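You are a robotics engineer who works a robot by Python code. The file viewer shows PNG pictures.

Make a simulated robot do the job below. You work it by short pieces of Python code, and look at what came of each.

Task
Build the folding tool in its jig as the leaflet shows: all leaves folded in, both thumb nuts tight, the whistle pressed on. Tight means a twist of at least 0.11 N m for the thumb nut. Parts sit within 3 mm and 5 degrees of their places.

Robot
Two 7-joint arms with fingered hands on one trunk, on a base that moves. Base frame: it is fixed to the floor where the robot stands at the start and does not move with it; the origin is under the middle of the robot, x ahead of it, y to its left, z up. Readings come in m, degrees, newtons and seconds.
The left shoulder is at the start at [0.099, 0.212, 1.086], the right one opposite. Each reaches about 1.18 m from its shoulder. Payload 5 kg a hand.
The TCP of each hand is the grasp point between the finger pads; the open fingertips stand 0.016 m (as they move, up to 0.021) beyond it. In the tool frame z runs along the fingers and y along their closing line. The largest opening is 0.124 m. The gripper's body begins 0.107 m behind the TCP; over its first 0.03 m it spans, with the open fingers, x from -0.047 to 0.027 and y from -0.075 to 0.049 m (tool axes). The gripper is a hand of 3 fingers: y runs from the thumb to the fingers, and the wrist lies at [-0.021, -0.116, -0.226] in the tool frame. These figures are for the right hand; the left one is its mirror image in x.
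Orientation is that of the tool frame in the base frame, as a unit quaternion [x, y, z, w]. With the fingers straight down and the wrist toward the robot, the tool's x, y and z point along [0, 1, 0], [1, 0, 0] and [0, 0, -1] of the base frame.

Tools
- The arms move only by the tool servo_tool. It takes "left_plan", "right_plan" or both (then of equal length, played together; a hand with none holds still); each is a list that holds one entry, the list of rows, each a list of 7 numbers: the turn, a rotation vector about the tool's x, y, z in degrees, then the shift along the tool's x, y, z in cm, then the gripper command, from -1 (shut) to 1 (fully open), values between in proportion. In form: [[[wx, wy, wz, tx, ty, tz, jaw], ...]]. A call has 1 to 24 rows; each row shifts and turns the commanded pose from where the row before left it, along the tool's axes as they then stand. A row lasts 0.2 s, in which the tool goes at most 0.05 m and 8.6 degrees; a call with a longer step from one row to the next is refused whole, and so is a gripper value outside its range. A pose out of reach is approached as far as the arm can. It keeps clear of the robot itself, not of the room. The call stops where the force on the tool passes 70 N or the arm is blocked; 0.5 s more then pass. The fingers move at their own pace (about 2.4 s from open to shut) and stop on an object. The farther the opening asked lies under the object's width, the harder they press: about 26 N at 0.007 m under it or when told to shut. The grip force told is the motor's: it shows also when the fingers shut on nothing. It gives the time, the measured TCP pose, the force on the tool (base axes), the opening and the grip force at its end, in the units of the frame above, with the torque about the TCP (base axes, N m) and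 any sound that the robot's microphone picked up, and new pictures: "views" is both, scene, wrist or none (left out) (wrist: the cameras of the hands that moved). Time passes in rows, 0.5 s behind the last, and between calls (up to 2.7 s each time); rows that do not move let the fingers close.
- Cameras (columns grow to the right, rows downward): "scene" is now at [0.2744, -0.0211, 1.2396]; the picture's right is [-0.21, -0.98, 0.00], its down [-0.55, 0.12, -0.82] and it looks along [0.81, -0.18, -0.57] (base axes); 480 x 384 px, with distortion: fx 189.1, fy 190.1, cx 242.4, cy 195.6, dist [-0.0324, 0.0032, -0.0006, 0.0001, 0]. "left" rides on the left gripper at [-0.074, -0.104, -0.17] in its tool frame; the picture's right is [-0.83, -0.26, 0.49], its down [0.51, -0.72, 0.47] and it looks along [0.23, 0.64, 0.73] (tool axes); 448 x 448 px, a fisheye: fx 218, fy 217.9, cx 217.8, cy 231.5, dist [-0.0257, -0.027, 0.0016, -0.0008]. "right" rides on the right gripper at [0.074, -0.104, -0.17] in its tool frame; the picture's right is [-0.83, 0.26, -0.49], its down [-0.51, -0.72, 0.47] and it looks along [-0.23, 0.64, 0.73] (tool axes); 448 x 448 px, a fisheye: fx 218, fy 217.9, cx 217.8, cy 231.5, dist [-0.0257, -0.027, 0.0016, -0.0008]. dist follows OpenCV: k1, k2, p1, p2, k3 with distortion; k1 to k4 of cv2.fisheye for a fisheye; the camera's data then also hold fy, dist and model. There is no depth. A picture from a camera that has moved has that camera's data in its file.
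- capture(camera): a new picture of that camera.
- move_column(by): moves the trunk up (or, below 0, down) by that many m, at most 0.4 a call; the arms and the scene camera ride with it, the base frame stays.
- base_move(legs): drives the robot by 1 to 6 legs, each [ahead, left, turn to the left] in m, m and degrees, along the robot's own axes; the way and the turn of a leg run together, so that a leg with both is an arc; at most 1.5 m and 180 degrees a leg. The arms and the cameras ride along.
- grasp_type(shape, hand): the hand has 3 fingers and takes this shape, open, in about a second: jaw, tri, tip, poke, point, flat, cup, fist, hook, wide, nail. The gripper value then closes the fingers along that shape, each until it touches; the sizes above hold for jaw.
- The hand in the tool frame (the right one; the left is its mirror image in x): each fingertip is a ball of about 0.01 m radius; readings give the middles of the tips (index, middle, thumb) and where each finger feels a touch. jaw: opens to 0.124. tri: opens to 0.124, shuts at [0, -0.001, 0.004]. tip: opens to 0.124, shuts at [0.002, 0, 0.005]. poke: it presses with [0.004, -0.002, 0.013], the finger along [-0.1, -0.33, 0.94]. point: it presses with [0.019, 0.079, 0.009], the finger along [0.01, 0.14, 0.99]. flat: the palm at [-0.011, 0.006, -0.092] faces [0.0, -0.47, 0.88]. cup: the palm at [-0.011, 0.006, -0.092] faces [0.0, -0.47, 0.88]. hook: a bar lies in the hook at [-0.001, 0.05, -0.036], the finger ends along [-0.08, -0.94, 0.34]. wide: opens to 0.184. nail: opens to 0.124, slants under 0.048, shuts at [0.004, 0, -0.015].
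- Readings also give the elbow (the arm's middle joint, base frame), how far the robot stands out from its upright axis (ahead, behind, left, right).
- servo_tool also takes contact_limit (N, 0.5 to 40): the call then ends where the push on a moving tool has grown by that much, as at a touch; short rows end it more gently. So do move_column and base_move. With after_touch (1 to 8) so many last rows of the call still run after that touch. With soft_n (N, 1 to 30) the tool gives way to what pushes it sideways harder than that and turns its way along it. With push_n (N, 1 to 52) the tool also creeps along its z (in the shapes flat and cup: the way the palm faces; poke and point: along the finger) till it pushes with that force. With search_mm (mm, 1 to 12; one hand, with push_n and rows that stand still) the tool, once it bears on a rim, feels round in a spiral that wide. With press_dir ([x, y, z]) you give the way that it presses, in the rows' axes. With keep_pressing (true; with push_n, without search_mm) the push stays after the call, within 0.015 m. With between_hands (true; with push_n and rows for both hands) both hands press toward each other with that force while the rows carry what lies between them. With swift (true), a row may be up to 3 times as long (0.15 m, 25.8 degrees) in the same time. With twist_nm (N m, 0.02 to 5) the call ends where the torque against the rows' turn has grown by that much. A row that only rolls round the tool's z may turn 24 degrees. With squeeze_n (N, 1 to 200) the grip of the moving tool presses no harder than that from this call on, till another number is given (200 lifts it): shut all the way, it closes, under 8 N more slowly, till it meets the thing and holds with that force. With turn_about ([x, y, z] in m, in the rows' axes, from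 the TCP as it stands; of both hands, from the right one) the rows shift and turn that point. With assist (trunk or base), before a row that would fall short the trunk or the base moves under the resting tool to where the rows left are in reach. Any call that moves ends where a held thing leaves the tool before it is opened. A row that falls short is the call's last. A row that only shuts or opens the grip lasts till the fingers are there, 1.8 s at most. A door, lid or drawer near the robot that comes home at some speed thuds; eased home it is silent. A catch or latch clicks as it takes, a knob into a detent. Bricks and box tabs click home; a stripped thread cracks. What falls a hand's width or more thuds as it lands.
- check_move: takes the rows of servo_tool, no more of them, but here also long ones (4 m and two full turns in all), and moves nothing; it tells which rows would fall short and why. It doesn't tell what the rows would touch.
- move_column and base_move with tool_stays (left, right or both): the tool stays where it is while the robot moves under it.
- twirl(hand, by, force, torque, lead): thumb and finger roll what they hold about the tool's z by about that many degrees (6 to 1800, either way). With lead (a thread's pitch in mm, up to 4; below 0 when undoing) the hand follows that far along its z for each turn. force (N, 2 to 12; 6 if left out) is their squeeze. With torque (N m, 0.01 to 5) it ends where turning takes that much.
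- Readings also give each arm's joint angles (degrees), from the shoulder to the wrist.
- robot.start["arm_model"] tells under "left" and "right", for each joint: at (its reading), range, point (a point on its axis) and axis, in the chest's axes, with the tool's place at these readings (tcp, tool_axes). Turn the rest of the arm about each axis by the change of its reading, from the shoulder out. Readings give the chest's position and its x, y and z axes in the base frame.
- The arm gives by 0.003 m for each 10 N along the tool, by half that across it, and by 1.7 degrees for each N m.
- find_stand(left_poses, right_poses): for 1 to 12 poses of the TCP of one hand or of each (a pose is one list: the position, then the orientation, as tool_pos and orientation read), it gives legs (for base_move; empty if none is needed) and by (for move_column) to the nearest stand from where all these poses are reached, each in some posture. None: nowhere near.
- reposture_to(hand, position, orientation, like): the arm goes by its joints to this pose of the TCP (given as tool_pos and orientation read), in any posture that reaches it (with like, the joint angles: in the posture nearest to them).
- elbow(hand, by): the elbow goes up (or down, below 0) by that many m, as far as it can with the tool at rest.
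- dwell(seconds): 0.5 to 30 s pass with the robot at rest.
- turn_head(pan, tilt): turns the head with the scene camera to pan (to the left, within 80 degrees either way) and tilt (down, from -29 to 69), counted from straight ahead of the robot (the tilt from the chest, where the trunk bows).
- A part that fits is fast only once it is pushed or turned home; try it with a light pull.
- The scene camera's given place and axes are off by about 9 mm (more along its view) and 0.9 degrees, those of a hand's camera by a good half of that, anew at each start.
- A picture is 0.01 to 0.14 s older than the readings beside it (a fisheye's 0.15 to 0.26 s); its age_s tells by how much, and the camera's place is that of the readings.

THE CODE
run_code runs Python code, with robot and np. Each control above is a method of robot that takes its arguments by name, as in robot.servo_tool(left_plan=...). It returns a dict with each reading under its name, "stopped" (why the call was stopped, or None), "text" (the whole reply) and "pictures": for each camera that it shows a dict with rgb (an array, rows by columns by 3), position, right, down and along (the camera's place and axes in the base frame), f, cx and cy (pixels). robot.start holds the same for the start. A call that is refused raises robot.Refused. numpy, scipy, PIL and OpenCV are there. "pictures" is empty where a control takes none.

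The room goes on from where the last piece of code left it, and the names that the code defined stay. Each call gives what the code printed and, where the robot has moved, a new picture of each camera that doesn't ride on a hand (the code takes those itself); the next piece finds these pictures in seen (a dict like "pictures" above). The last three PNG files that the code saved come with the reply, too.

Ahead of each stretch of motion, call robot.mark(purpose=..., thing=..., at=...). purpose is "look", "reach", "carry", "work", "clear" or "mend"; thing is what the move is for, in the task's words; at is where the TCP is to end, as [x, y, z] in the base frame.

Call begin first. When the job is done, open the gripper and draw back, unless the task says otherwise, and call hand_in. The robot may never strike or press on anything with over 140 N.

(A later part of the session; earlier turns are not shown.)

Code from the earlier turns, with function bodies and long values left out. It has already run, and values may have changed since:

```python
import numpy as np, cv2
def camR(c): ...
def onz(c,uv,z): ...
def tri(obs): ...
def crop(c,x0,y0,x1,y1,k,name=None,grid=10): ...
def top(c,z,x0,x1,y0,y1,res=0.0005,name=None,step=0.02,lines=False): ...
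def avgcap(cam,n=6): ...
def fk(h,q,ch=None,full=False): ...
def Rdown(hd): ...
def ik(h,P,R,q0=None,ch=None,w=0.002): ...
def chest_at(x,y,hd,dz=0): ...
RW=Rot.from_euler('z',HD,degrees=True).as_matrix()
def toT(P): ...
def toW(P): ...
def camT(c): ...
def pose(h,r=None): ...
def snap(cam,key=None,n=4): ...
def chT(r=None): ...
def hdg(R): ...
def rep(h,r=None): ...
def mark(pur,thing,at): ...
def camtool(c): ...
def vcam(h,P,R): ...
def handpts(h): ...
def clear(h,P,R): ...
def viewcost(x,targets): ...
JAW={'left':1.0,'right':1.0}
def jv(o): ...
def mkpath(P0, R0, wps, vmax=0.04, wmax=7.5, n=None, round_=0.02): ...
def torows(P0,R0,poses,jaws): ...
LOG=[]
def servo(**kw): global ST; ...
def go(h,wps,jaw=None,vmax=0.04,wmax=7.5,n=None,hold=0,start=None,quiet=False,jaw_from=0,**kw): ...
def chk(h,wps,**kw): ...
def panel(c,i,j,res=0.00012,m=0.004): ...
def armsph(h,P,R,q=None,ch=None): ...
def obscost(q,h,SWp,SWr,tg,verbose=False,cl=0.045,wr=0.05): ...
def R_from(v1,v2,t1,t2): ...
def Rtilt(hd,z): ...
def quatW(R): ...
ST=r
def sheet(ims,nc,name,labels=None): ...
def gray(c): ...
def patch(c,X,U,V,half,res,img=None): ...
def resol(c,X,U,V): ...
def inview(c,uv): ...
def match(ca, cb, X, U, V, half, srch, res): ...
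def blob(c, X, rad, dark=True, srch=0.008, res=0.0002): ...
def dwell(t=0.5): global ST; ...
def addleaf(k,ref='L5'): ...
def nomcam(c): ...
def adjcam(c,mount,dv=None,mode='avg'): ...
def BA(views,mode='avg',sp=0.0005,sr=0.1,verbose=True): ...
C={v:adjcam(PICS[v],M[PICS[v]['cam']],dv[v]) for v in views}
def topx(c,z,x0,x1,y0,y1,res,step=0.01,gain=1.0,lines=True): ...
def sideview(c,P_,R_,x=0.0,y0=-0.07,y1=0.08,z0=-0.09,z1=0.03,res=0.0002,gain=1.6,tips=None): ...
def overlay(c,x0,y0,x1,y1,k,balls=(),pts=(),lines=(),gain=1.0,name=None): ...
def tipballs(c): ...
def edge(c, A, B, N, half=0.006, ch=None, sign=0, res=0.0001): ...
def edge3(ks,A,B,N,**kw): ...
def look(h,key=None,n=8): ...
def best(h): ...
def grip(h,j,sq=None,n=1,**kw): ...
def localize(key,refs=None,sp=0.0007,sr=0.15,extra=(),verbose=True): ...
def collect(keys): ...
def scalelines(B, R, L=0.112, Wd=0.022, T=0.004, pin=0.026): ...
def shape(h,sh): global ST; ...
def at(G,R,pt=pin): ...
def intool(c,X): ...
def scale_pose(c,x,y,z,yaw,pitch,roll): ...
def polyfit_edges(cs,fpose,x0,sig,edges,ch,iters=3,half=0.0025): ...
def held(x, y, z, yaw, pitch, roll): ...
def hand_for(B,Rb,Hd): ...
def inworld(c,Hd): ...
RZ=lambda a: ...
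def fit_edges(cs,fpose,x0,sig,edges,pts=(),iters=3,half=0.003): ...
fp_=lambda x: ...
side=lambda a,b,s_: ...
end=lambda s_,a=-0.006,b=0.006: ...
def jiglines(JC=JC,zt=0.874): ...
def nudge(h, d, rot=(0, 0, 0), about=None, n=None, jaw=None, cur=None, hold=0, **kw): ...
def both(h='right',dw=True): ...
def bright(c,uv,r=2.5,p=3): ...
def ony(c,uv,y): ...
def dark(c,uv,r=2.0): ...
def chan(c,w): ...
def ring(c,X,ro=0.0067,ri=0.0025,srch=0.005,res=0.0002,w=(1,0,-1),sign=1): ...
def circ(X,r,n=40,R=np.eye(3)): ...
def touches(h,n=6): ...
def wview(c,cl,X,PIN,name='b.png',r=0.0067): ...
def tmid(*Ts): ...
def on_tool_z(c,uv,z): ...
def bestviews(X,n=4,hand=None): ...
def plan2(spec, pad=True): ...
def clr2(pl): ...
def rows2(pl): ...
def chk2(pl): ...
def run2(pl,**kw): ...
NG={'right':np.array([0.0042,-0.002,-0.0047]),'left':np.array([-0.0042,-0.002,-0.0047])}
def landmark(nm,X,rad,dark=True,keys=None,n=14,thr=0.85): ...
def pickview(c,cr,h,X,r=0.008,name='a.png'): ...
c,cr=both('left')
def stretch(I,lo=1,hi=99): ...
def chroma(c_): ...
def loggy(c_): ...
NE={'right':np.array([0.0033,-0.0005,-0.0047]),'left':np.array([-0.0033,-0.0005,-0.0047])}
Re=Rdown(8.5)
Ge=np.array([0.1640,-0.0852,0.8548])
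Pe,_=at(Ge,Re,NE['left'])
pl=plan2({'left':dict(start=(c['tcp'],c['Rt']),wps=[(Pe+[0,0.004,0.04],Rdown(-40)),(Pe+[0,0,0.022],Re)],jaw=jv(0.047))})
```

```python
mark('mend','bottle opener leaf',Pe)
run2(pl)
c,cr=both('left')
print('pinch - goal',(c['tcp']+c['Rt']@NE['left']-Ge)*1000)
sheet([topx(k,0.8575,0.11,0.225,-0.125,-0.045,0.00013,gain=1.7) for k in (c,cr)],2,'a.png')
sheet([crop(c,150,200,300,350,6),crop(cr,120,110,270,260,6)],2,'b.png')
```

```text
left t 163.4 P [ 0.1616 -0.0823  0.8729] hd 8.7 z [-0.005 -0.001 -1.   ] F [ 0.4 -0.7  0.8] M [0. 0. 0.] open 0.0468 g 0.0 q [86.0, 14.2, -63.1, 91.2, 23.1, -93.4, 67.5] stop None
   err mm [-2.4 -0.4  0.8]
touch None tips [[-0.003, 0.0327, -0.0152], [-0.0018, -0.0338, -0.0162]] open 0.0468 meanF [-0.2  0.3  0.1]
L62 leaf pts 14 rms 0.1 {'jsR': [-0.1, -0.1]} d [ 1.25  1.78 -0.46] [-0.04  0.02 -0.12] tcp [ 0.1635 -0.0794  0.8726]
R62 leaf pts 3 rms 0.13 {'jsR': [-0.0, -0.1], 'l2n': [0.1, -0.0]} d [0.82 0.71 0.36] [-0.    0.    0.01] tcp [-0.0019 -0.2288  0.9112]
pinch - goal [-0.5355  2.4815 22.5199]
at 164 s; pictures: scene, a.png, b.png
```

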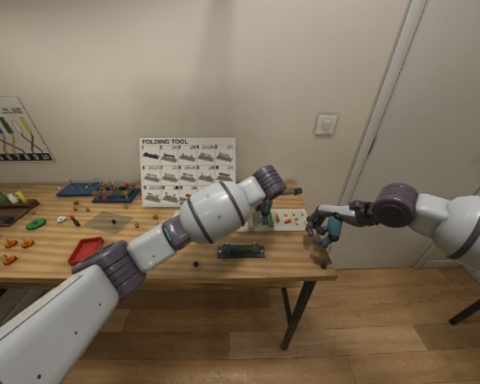

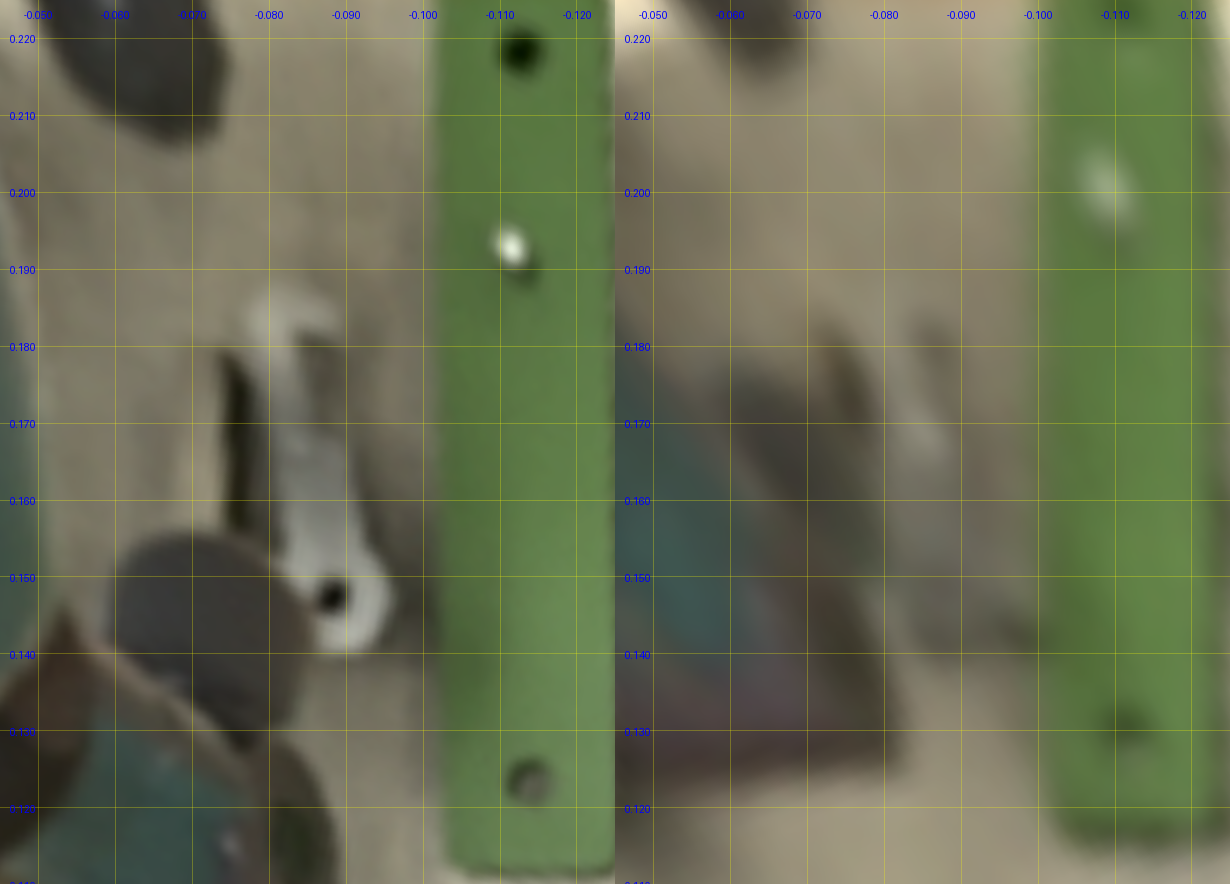

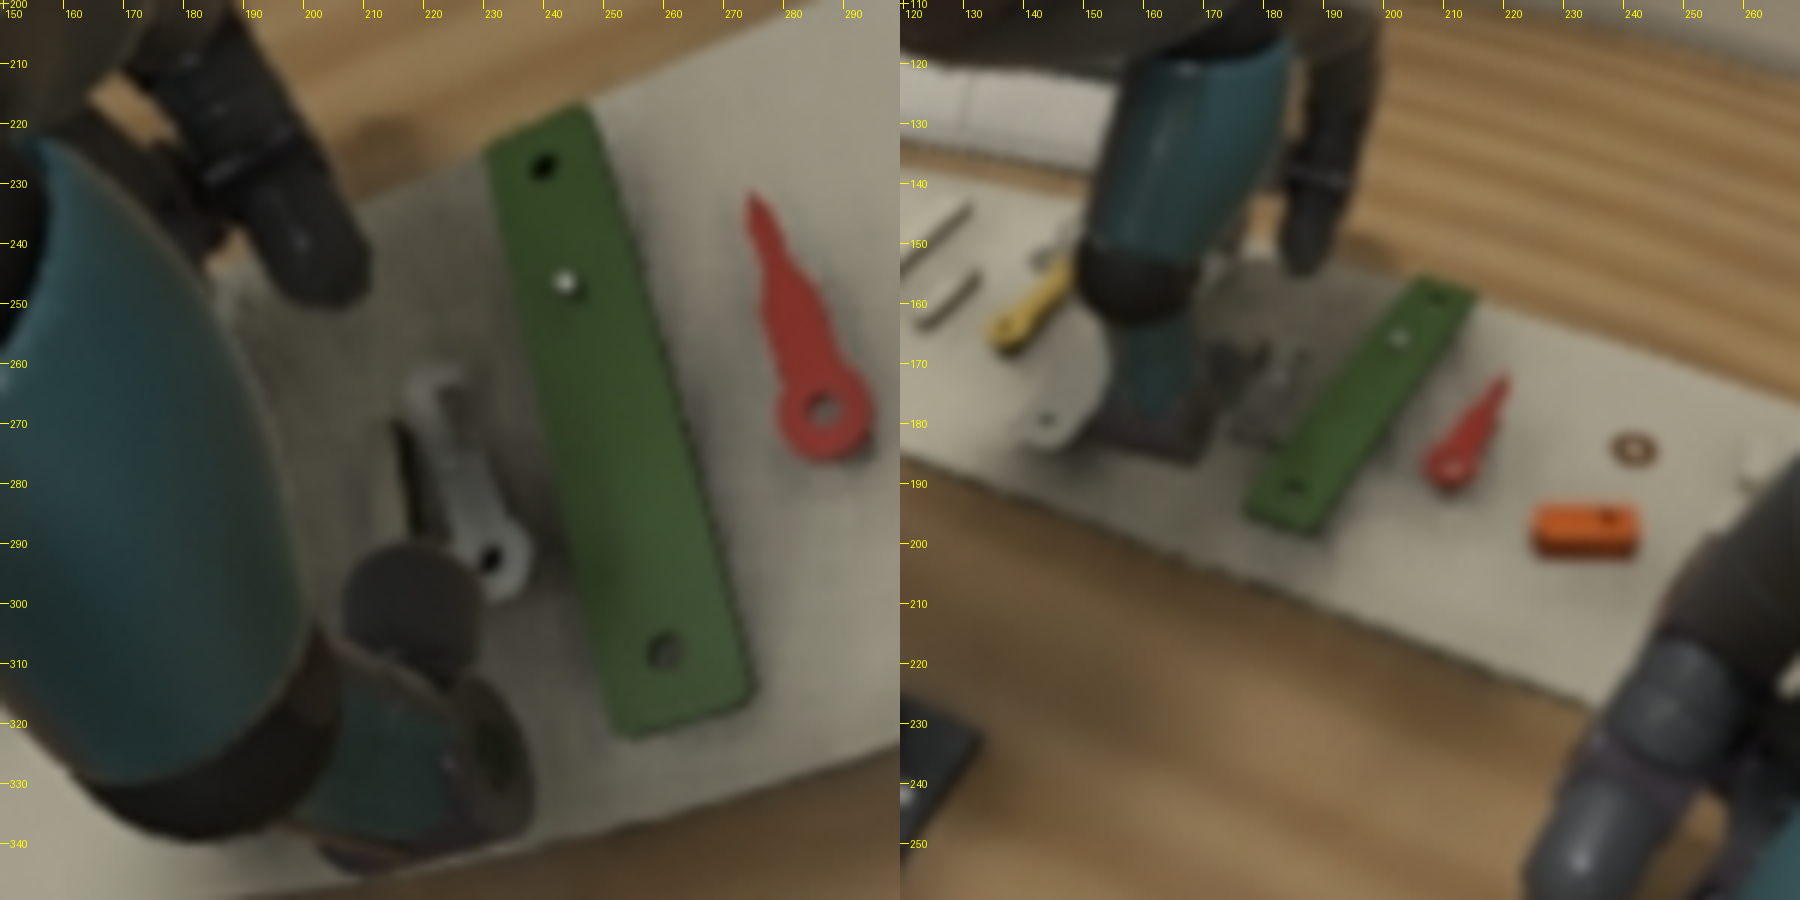

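```python
K,res=tri([(c,(232.5,324)),(cr,(168.5,180.5))]);print(K,res,intool(c,K))
K2,res=tri([(c,(235,339)),(cr,(168,186.5))]);print(K2,res,intool(c,K2))
sheet([sideview(cr,c['tcp'],c['Rt'],x=-0.016,y0=-0.10,y1=0.08,z0=-0.07,z1=0.02),sideview(C['R60'],C['L60']['tcp'],C['L60']['Rt'],x=-0.004,y0=-0.10,y1=0.08,z0=-0.07,z1=0.02),
 sideview(C['L57'],C['R57']['tcp'],C['R57']['Rt'],x=0.016,y0=-0.10,y1=0.08,z0=-0.07,z1=0.02),sideview(C['L57'],C['R57']['tcp'],C['R57']['Rt'],x=0.004,y0=-0.10,y1=0.08,z0=-0.07,z1=0.02)],2,'a.png')
for nm,X in(('tsn',[0.1207,-0.117,0.8674]),('tsf',[0.2095,-0.117,0.8674])):
    print(nm,onz(c,blob(c,np.array(X),0.0023)[0],0.867))
```

```text
[ 0.1067 -0.0997  0.8954] [array([-1.1,  0.6]), array([0.6, 0.2])] [-0.0117 -0.0592 -0.0226]
[ 0.0951 -0.1029  0.896 ] [array([ 2.4, -1.1]), array([-1.3, -0.4])] [-0.0132 -0.0711 -0.0232]
tsn [ 0.1213 -0.1158  0.867 ]
tsf [ 0.2109 -0.1154  0.867 ]
at 164 s; pictures: a.png
```

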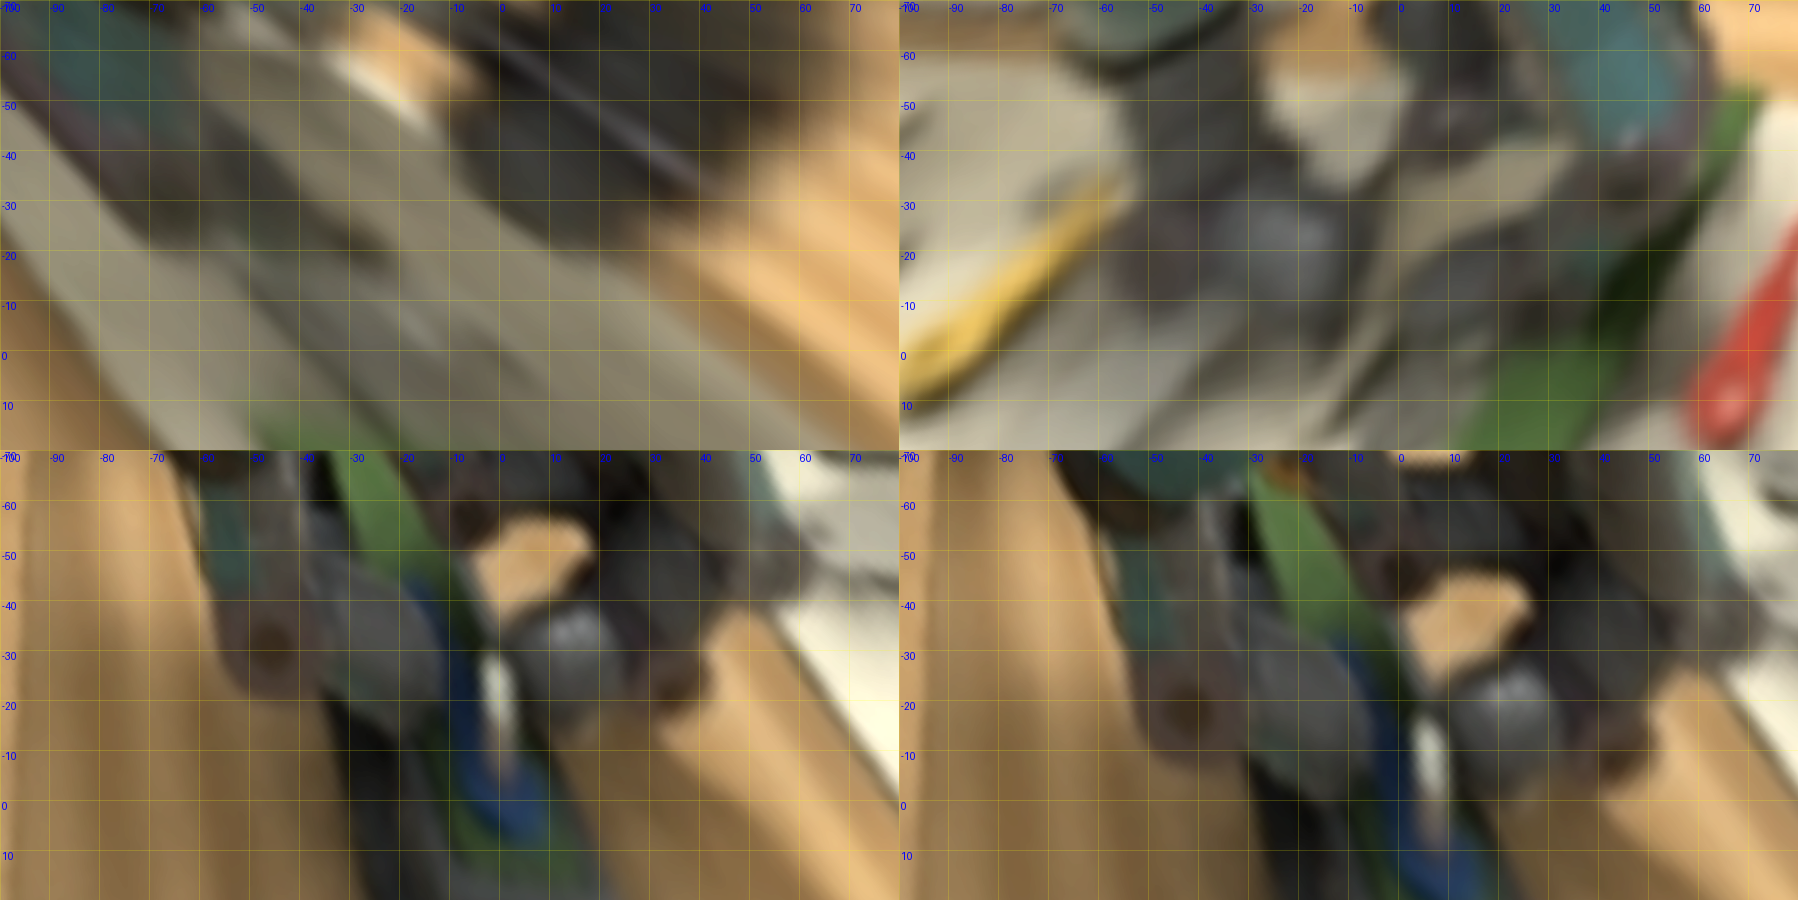

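```python
Re=Rdown(7.2);Ge=np.array([0.1642,-0.0847,0.8548]);Pe,_=at(Ge,Re,NE['left'])
r=go('left',[(Pe+[0,0,0.013],Re),(Pe+[0,0,0.0065],Re)],start=(c['tcp'],c['Rt']),n=5,contact_limit=2.5)
c,cr=both('left')
print('pinch - goal',(c['tcp']+c['Rt']@NE['left']-Ge)*1000)
nl=[[c['tcp']+c['Rt']@[x_,y_,-0.0047] for x_ in xs] for xs,y_ in(((-0.0095,0.0005),0.0262),((-0.007,0.003),-0.0272))]
nl+= [[p_*[1,1,0]+[0,0,0.8565] for p_ in l_] for l_ in nl]
sheet([overlay(c,180,235,260,320,10,lines=nl,gain=2),overlay(cr,140,140,210,200,12,lines=nl,gain=2)],2,'a.png')
```

```text
left t 165.6 P [ 0.1654 -0.082   0.8567] hd 7.3 z [-0.002  0.001 -1.   ] F [-0.3 -0.6  0. ] M [-0.005  0.041  0.01 ] open 0.0468 g 0.3 q [85.7, 14.5, -64.4, 90.3, 22.9, -90.9, 67.0] stop None
   err mm [ 1.1 -0.6  0.1] deg [0.06 0.1  0.08] rows 5
touch None tips [[-0.003, 0.0327, -0.0152], [-0.0018, -0.0338, -0.0162]] open 0.0468 meanF [-0.1 -0.3 -0. ]
L63 leaf pts 13 rms 0.09 {'jsR': [-0.1, -0.1]} d [ 0.37  1.53 -0.41] [-0.03 -0.01 -0.01] tcp [ 0.1665 -0.0812  0.8559]
R63 leaf pts 6 rms 0.12 {'jsR': [-0.1, -0.2], 'l2n': [0.1, -0.0]} d [0.84 0.66 0.29] [-0.03  0.03 -0.01] tcp [-0.0019 -0.2289  0.9112]
pinch - goal [2.1899 0.1616 5.7683]
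at 166 s; pictures: scene, a.png
```

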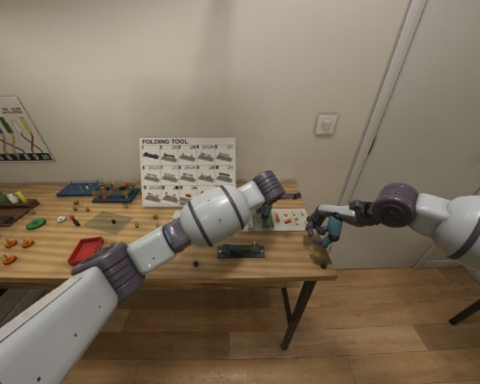

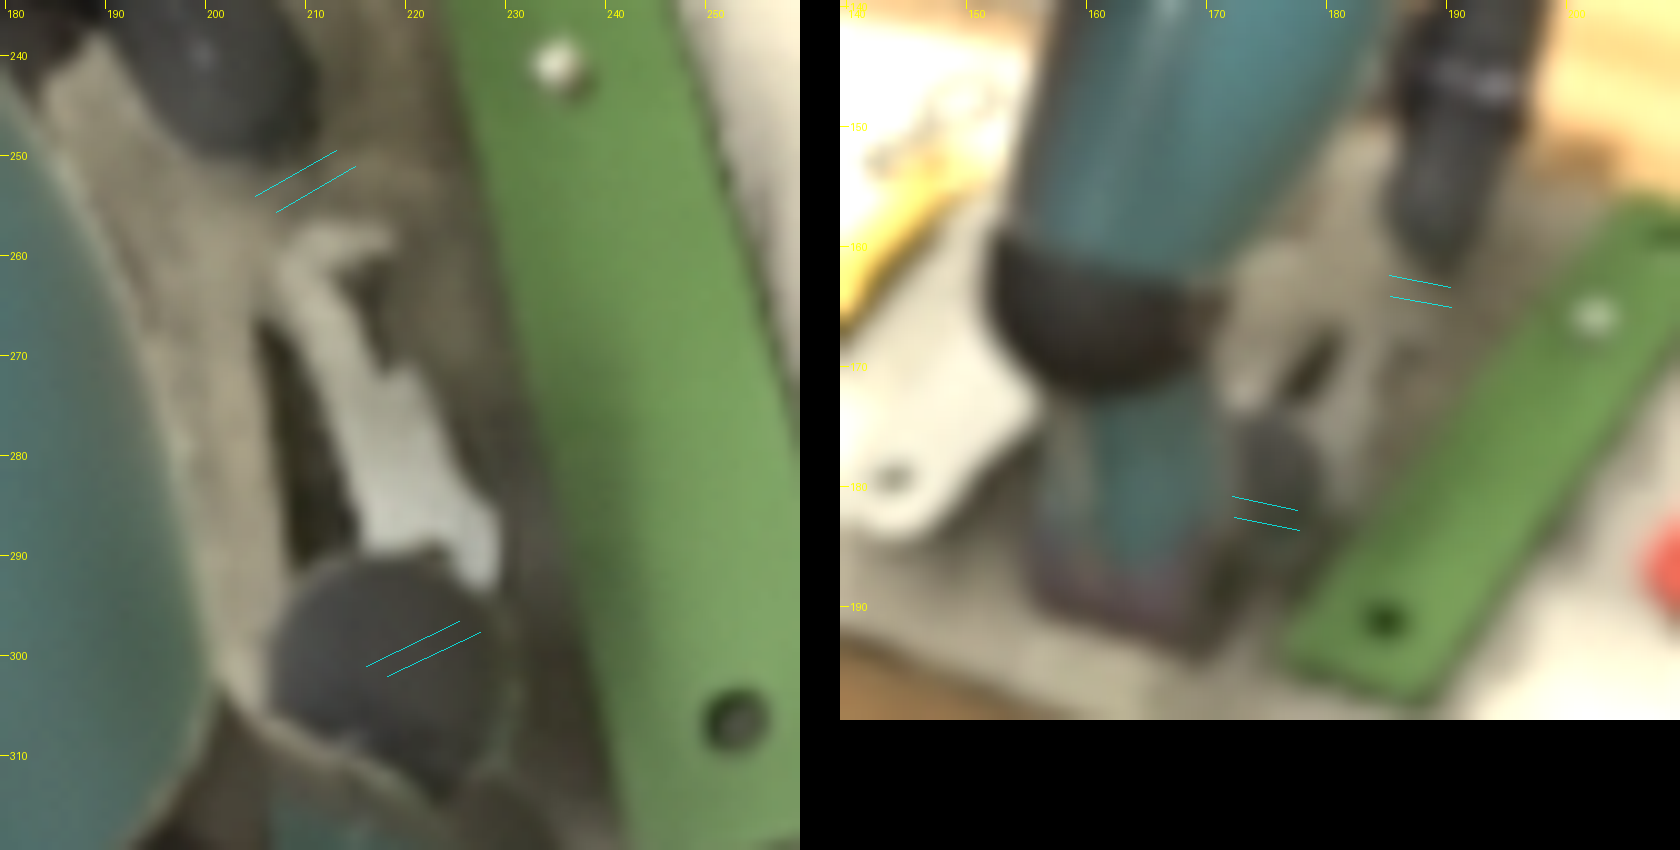

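```python
nudge('left',[-0.0017,0,-0.003],n=2)
servo(left_plan=[[[0,0,0,0,0,0,JAW['left']]]*4],push_n=3);rep('left');print(ST['left_touch'])
c,cr=both('left',dw=False)
print('pinch - goal',(c['tcp']+c['Rt']@NE['left']-Ge)*1000)
nl=[[c['tcp']+c['Rt']@[x_,y_,-0.0047] for x_ in xs] for xs,y_ in(((-0.0095,0.0005),0.0262),((-0.007,0.003),-0.0272))]
sheet([overlay(c,180,235,260,320,10,lines=nl,gain=2),overlay(cr,140,140,210,200,12,lines=nl,gain=2)],2,'a.png')
```

```text
left t 166.8 P [ 0.1634 -0.0819  0.8539] hd 7.3 z [ 0.001  0.002 -1.   ] F [-0.2  0.6 -0.5] M [ 0.009  0.004 -0.02 ] open 0.0468 g 0.0 q [85.4, 14.6, -64.5, 90.5, 22.7, -91.0, 67.2] stop None
left t 167.9 P [ 0.1641 -0.0828  0.8502] hd 7.4 z [ 0.004  0.002 -1.   ] F [ 1.4 -0.8  3.2] M [-0.047 -0.072  0.03 ] open 0.047 g 0.0 q [85.2, 14.5, -64.6, 90.3, 22.3, -90.6, 67.3] stop None
[[-0.0078, 0.0277, -0.005], None, None]
touch [[-0.0078, 0.0277, -0.005], None, None] tips [[-0.003, 0.0327, -0.0152], [-0.0018, -0.0338, -0.0162]] open 0.047 meanF [0.1 0.  1.2]
L64 leaf pts 14 rms 0.1 {'jsR': [-0.1, -0.0]} d [ 0.24  1.23 -0.1 ] [-0.03  0.04 -0.11] tcp [ 0.1648 -0.0815  0.8502]
R64 leaf pts 7 rms 0.11 {'jsR': [-0.0, -0.1], 'l2n': [0.1, -0.0]} d [1.   0.53 0.27] [-0.02  0.02  0.01] tcp [-0.002  -0.229   0.9114]
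pinch - goal [ 0.4987 -0.1644  0.1292]
at 168 s; pictures: scene, a.png
```

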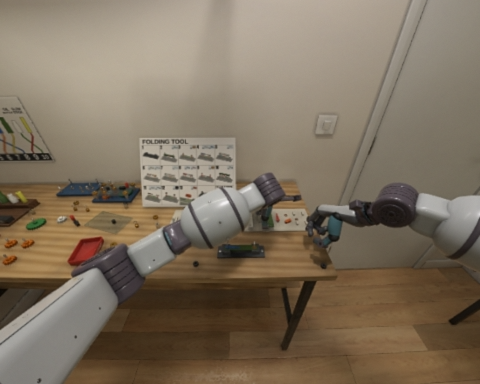

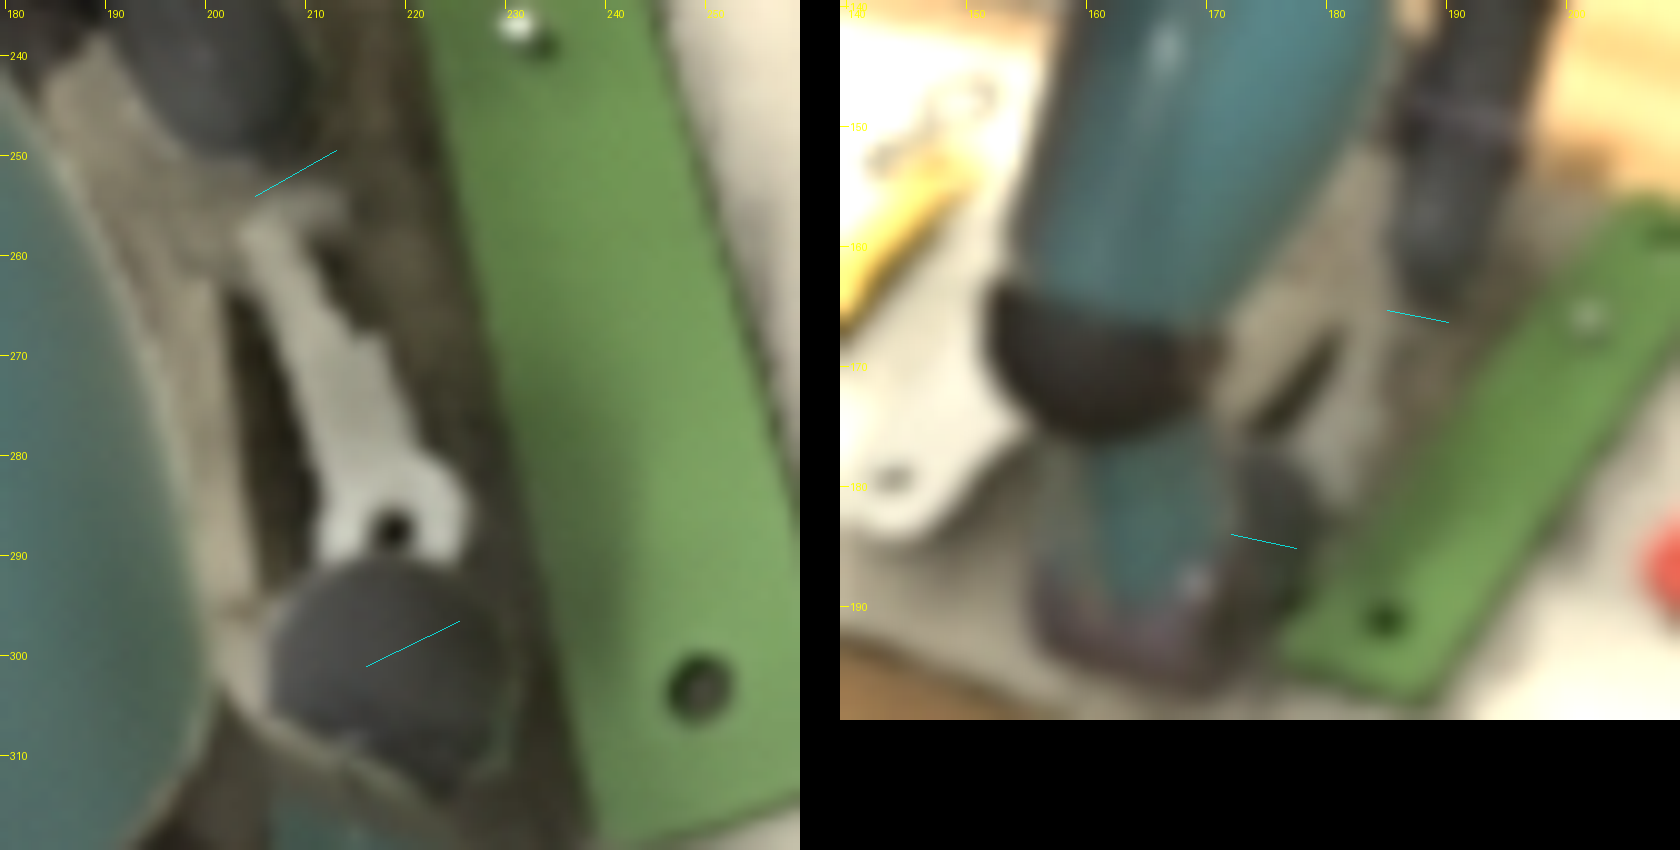

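```python
grip('left',-1,5,push_n=3);print(ST['left_touch'])
T=ST['left_touch']
if T and T[0] and T[2]:
    nudge('left',[0,-0.0005,0.016],n=3)
c,cr=both('left')
sheet([overlay(c,180,235,260,320,10,gain=2),overlay(cr,140,135,210,195,12,gain=2)],2,'a.png')
```

```text
left t 169.0 P [ 0.164  -0.0823  0.8502] hd 7.4 z [ 0.004 -0.    -1.   ] F [0.4 0.3 2.7] M [-0.019 -0.007 -0.01 ] open 0.041 g 5.2 q [85.2, 14.5, -64.6, 90.4, 22.3, -90.6, 67.3] stop None
   tips [[-0.004, 0.0301, -0.0149], [0.0127, -0.0036, -0.0622], [-0.0026, -0.0306, -0.0162]] ['left_touch: [[-0.0038, 0.0256, -0.0059], -, [-0.002, -0.0241, -0.0064]]']
[[-0.0038, 0.0256, -0.0059], None, [-0.002, -0.0241, -0.0064]]
left t 170.0 P [ 0.1628 -0.0833  0.8642] hd 7.4 z [-0.001  0.003 -1.   ] F [ 0.4 -0.   0.4] M [-0.011 -0.026  0.01 ] open 0.0407 g 5.0 q [85.8, 14.4, -63.9, 90.9, 23.0, -92.0, 66.8] stop None
touch [[-0.0023, 0.025, -0.0056], None, [-0.0018, -0.0242, -0.0056]] tips [[-0.004, 0.0301, -0.0149], [-0.0026, -0.0306, -0.0162]] open 0.0407 meanF [ 0.2 -0.5 -0.1]
L65 leaf pts 13 rms 0.13 {'jsR': [-0.1, -0.1]} d [ 0.85  1.7  -0.46] [-0.04  0.02 -0.12] tcp [ 0.1642 -0.0821  0.8645]
R65 leaf pts 4 rms 0.14 {'jsR': [-0.1, -0.0], 'l2n': [0.1, -0.2]} d [0.31 0.73 0.21] [-0.04  0.07  0.05] tcp [-0.0017 -0.2292  0.9119]
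at 171 s; pictures: scene, a.png
```

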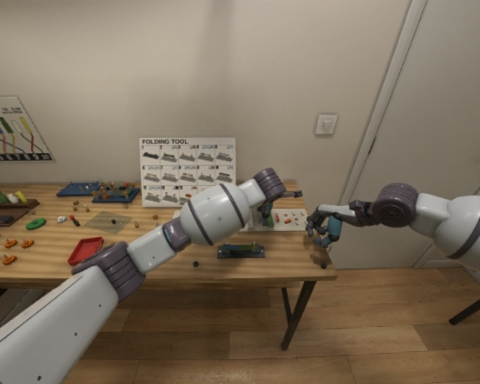

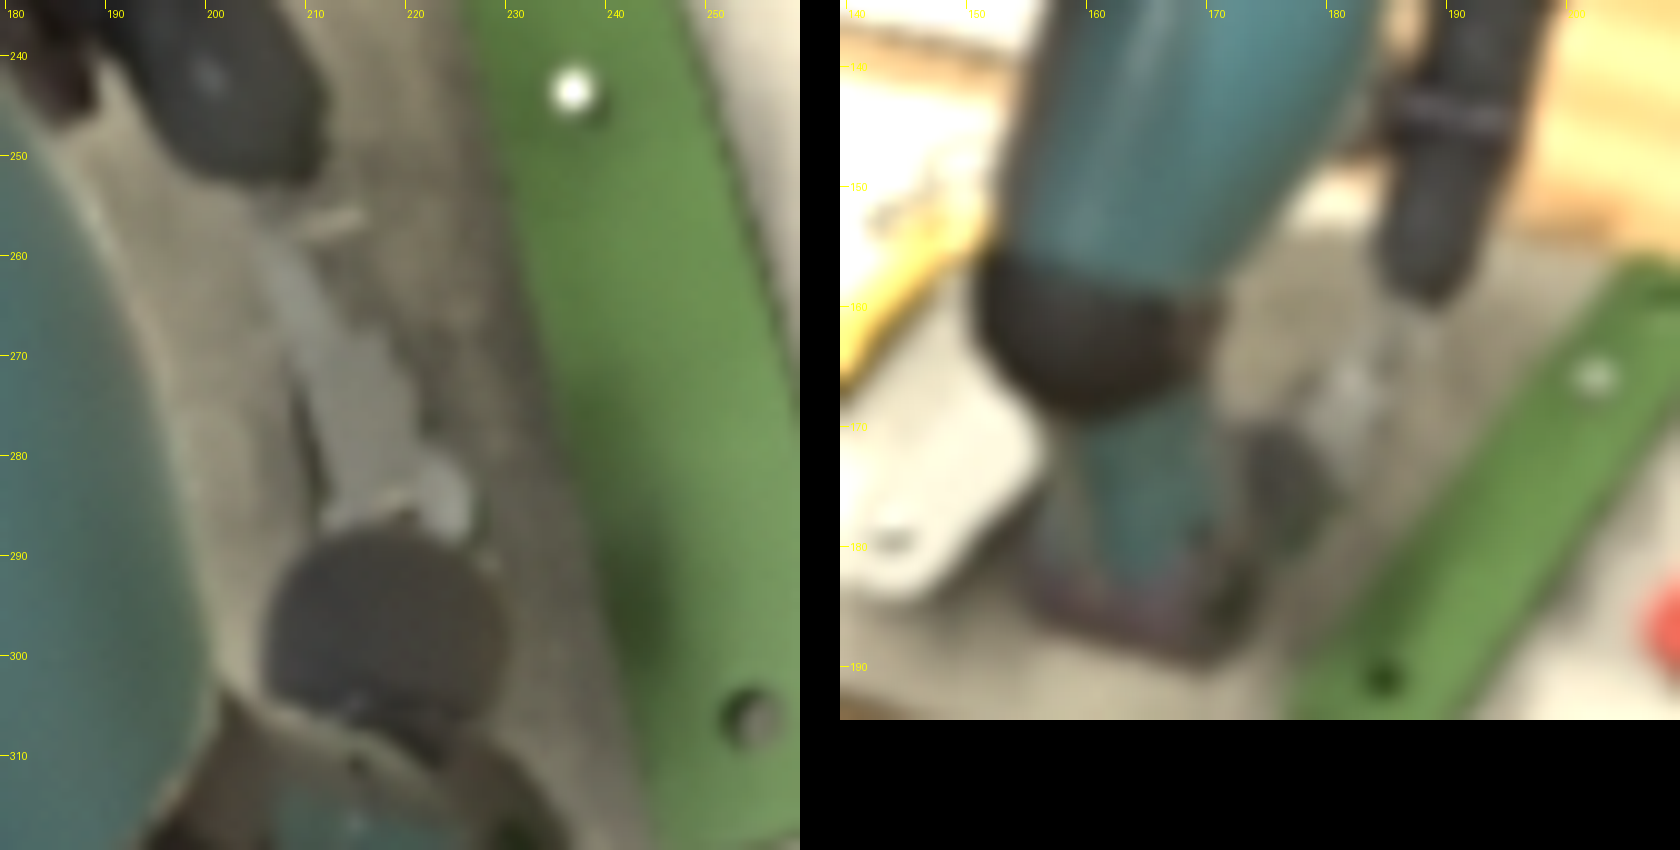

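```python
R2=Rdown(1.0);G2=np.array([0.056,-0.092,0.853]);P2,_=at(G2,R2,NE['left'])
mark('mend','bottle opener leaf',P2)
go('left',[(c['tcp']+[-0.04,0,0.003],Rdown(5)),(P2+[0.006,0,0.014],R2),(P2+[0,0,0.004],R2)],start=(c['tcp'],c['Rt']),vmax=0.025)
servo(left_plan=[[[0,0,0,0,0,0,-1]]*3],push_n=2);rep('left');print(ST['left_touch'])
c,cr=both('left',dw=False)
print('pinch - goal',(c['tcp']+c['Rt']@NE['left']-G2)*1000)
sheet([crop(c,150,200,300,350,6),crop(cr,90,130,240,280,6)],2,'b.png')
```

```text
left t 172.4 P [ 0.0556 -0.0901  0.853 ] hd 1.1 z [-0.001 -0.004 -1.   ] F [ 0.6 -0.1 -0.3] M [ 0.021  0.03  -0.01 ] open 0.0407 g 5.0 q [80.8, 18.8, -66.3, 107.3, 22.0, -96.5, 69.3] stop None
   err mm [-0.9 -1.4  0.7] deg [-0.25  0.03  0.14] rows 7
left t 173.3 P [ 0.0549 -0.0903  0.8495] hd 1.1 z [-0.001 -0.004 -1.   ] F [ 0.4 -0.1  0.7] M [0.015 0.017 0.01 ] open 0.0407 g 5.1 q [80.7, 18.8, -66.3, 107.2, 21.9, -96.4, 69.3] stop None
[[-0.0019, 0.025, -0.0063], None, [-0.0007, -0.0236, -0.0058]]
touch [[-0.0019, 0.025, -0.0063], None, [-0.0007, -0.0236, -0.0058]] tips [[-0.004, 0.0301, -0.0149], [-0.0018, -0.0312, -0.0153]] open 0.0407 meanF [0.2 0.1 0. ]
L66 leaf pts 21 rms 0.23 {} d [-0.09  0.41 -0.17] [-0.02  0.01  0.06] tcp [ 0.0552 -0.0897  0.8501]
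R66 leaf pts 17 rms 0.1 {'l2f': [0.2, 0.1]} d [-0.1  -0.13 -0.2 ] [-0.07 -0.01  0.09] tcp [-0.0021 -0.23    0.9115]
pinch - goal [-1.2068 -1.004   1.7709]
at 173 s; pictures: scene, b.png
```

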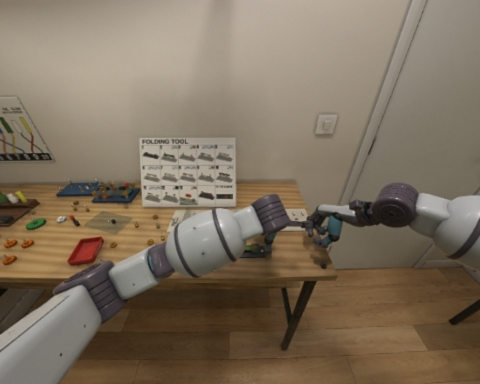

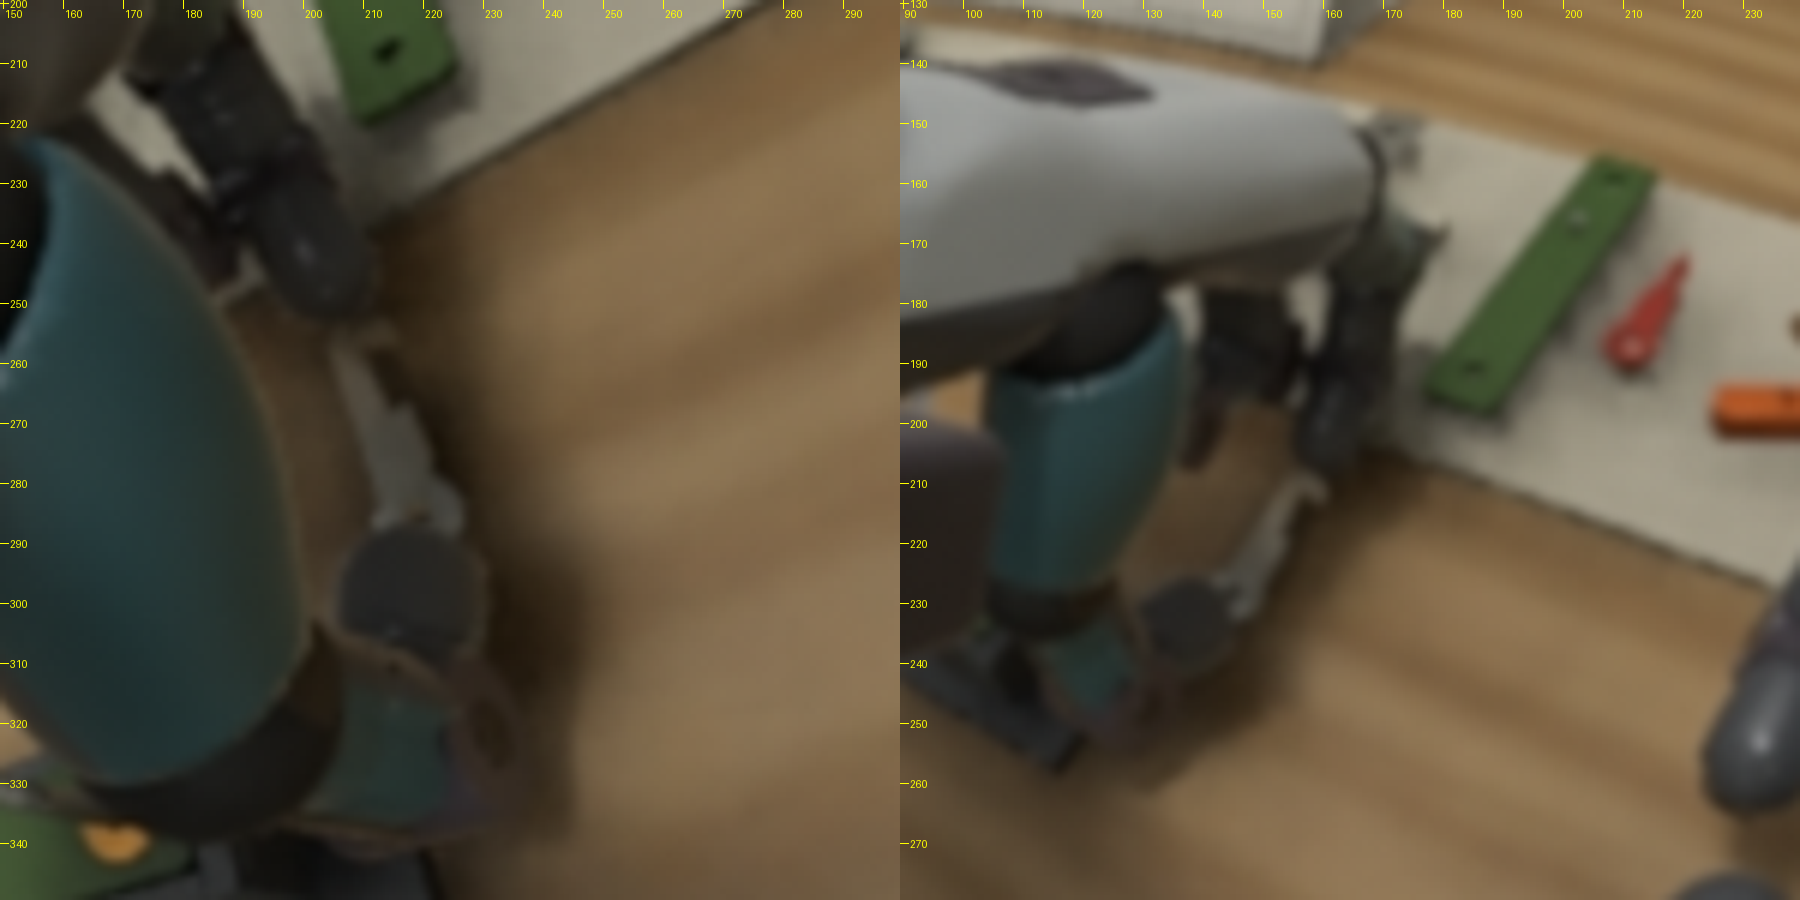

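```python
Hh=c['tcp']+c['Rt']@[-0.0017,-0.0160,0];print(Hh)
Gs=np.array([Hh[0]+0.0138,Hh[1],0.853]);Rs=Rdown(-90);Ps,_=at(Gs,Rs,NG['left'])
grip('left',jv(0.047))
mark('reach','bottle opener leaf',Ps)
pl=plan2({'left':dict(start=(c['tcp'],c['Rt']),wps=[(c['tcp']+[0,0,0.02],c['Rt']),(Ps+[0.002,-0.003,0.048],Rdown(-22)),(Ps+[0.002,-0.003,0.048],Rdown(-65)),(Ps+[0,0,0.028],Rdown(-87)),(Ps+[0,0,0.012],Rs)],jaw=jv(0.014),jaw_from=4,vmax=0.02,wmax=7.8)});clr2(pl)
run2(pl)
c,cr=both('left')
print('pinch - goal',(c['tcp']+c['Rt']@NG['left']-Gs)*1000)
sheet([topx(k,0.8555,0.02,0.09,-0.125,-0.06,0.0001,gain=2.2) for k in (c,cr)],2,'a.png')
sheet([crop(c,150,200,300,350,6),crop(cr,90,130,240,280,6)],2,'b.png')
```

```text
[ 0.0393 -0.0917  0.8501]
left t 174.5 P [ 0.0549 -0.0903  0.8497] hd 1.1 z [-0.001 -0.004 -1.   ] F [-0.1 -0.3  1.1] M [-0.006 -0.013  0.02 ] open 0.0481 g 0.0 q [80.7, 18.8, -66.3, 107.2, 21.9, -96.4, 69.3] stop None
   tips [[-0.0035, 0.0338, -0.0141], [0.0134, -0.0047, -0.0576], [-0.0025, -0.0347, -0.0165]] []
rows 16 arm-arm 0.026 at 0 leaflet L/R [0.19 9.  ] end q {'left': [94.0, 26.0, -73.0, 92.0, 87.0, -63.0, -32.0], 'right': [78.0, 70.0, -58.0, 119.0, 73.0, -52.0, 49.0]}
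left t 178.1 P [ 0.0571 -0.0935  0.8591] hd -90.2 z [ 0.001 -0.006 -1.   ] F [0. 0. 0.] M [-0.022  0.002  0.   ] open 0.0137 g 0.1 q [88.1, 24.4, -65.5, 91.6, 82.5, -68.8, -33.4] stop None
   err mm [-0.1  0.3 -1.2]
touch None tips [[-0.0046, 0.017, -0.0142], [-0.0027, -0.0169, -0.0174]] open 0.0137 meanF [-0.1  0.2  0.2]
L67 leaf pts 0 rms None {'jsR': [0.0, 0.1], 'l2n': [-0.3, -0.0], 'l2f': [0.4, -0.1]} d [ 2.13  0.03 -0.79] [-0.01  0.18 -0.18] tcp [ 0.0593 -0.0946  0.8584]
R67 leaf pts 15 rms 0.11 {'jsR': [-0.0, -0.1]} d [0.19 0.64 0.  ] [-0.03  0.08  0.06] tcp [-0.0018 -0.2293  0.9116]
pinch - goal [ 2.0322 -0.8343 10.1312]
at 179 s; pictures: scene, a.png, b.png
```

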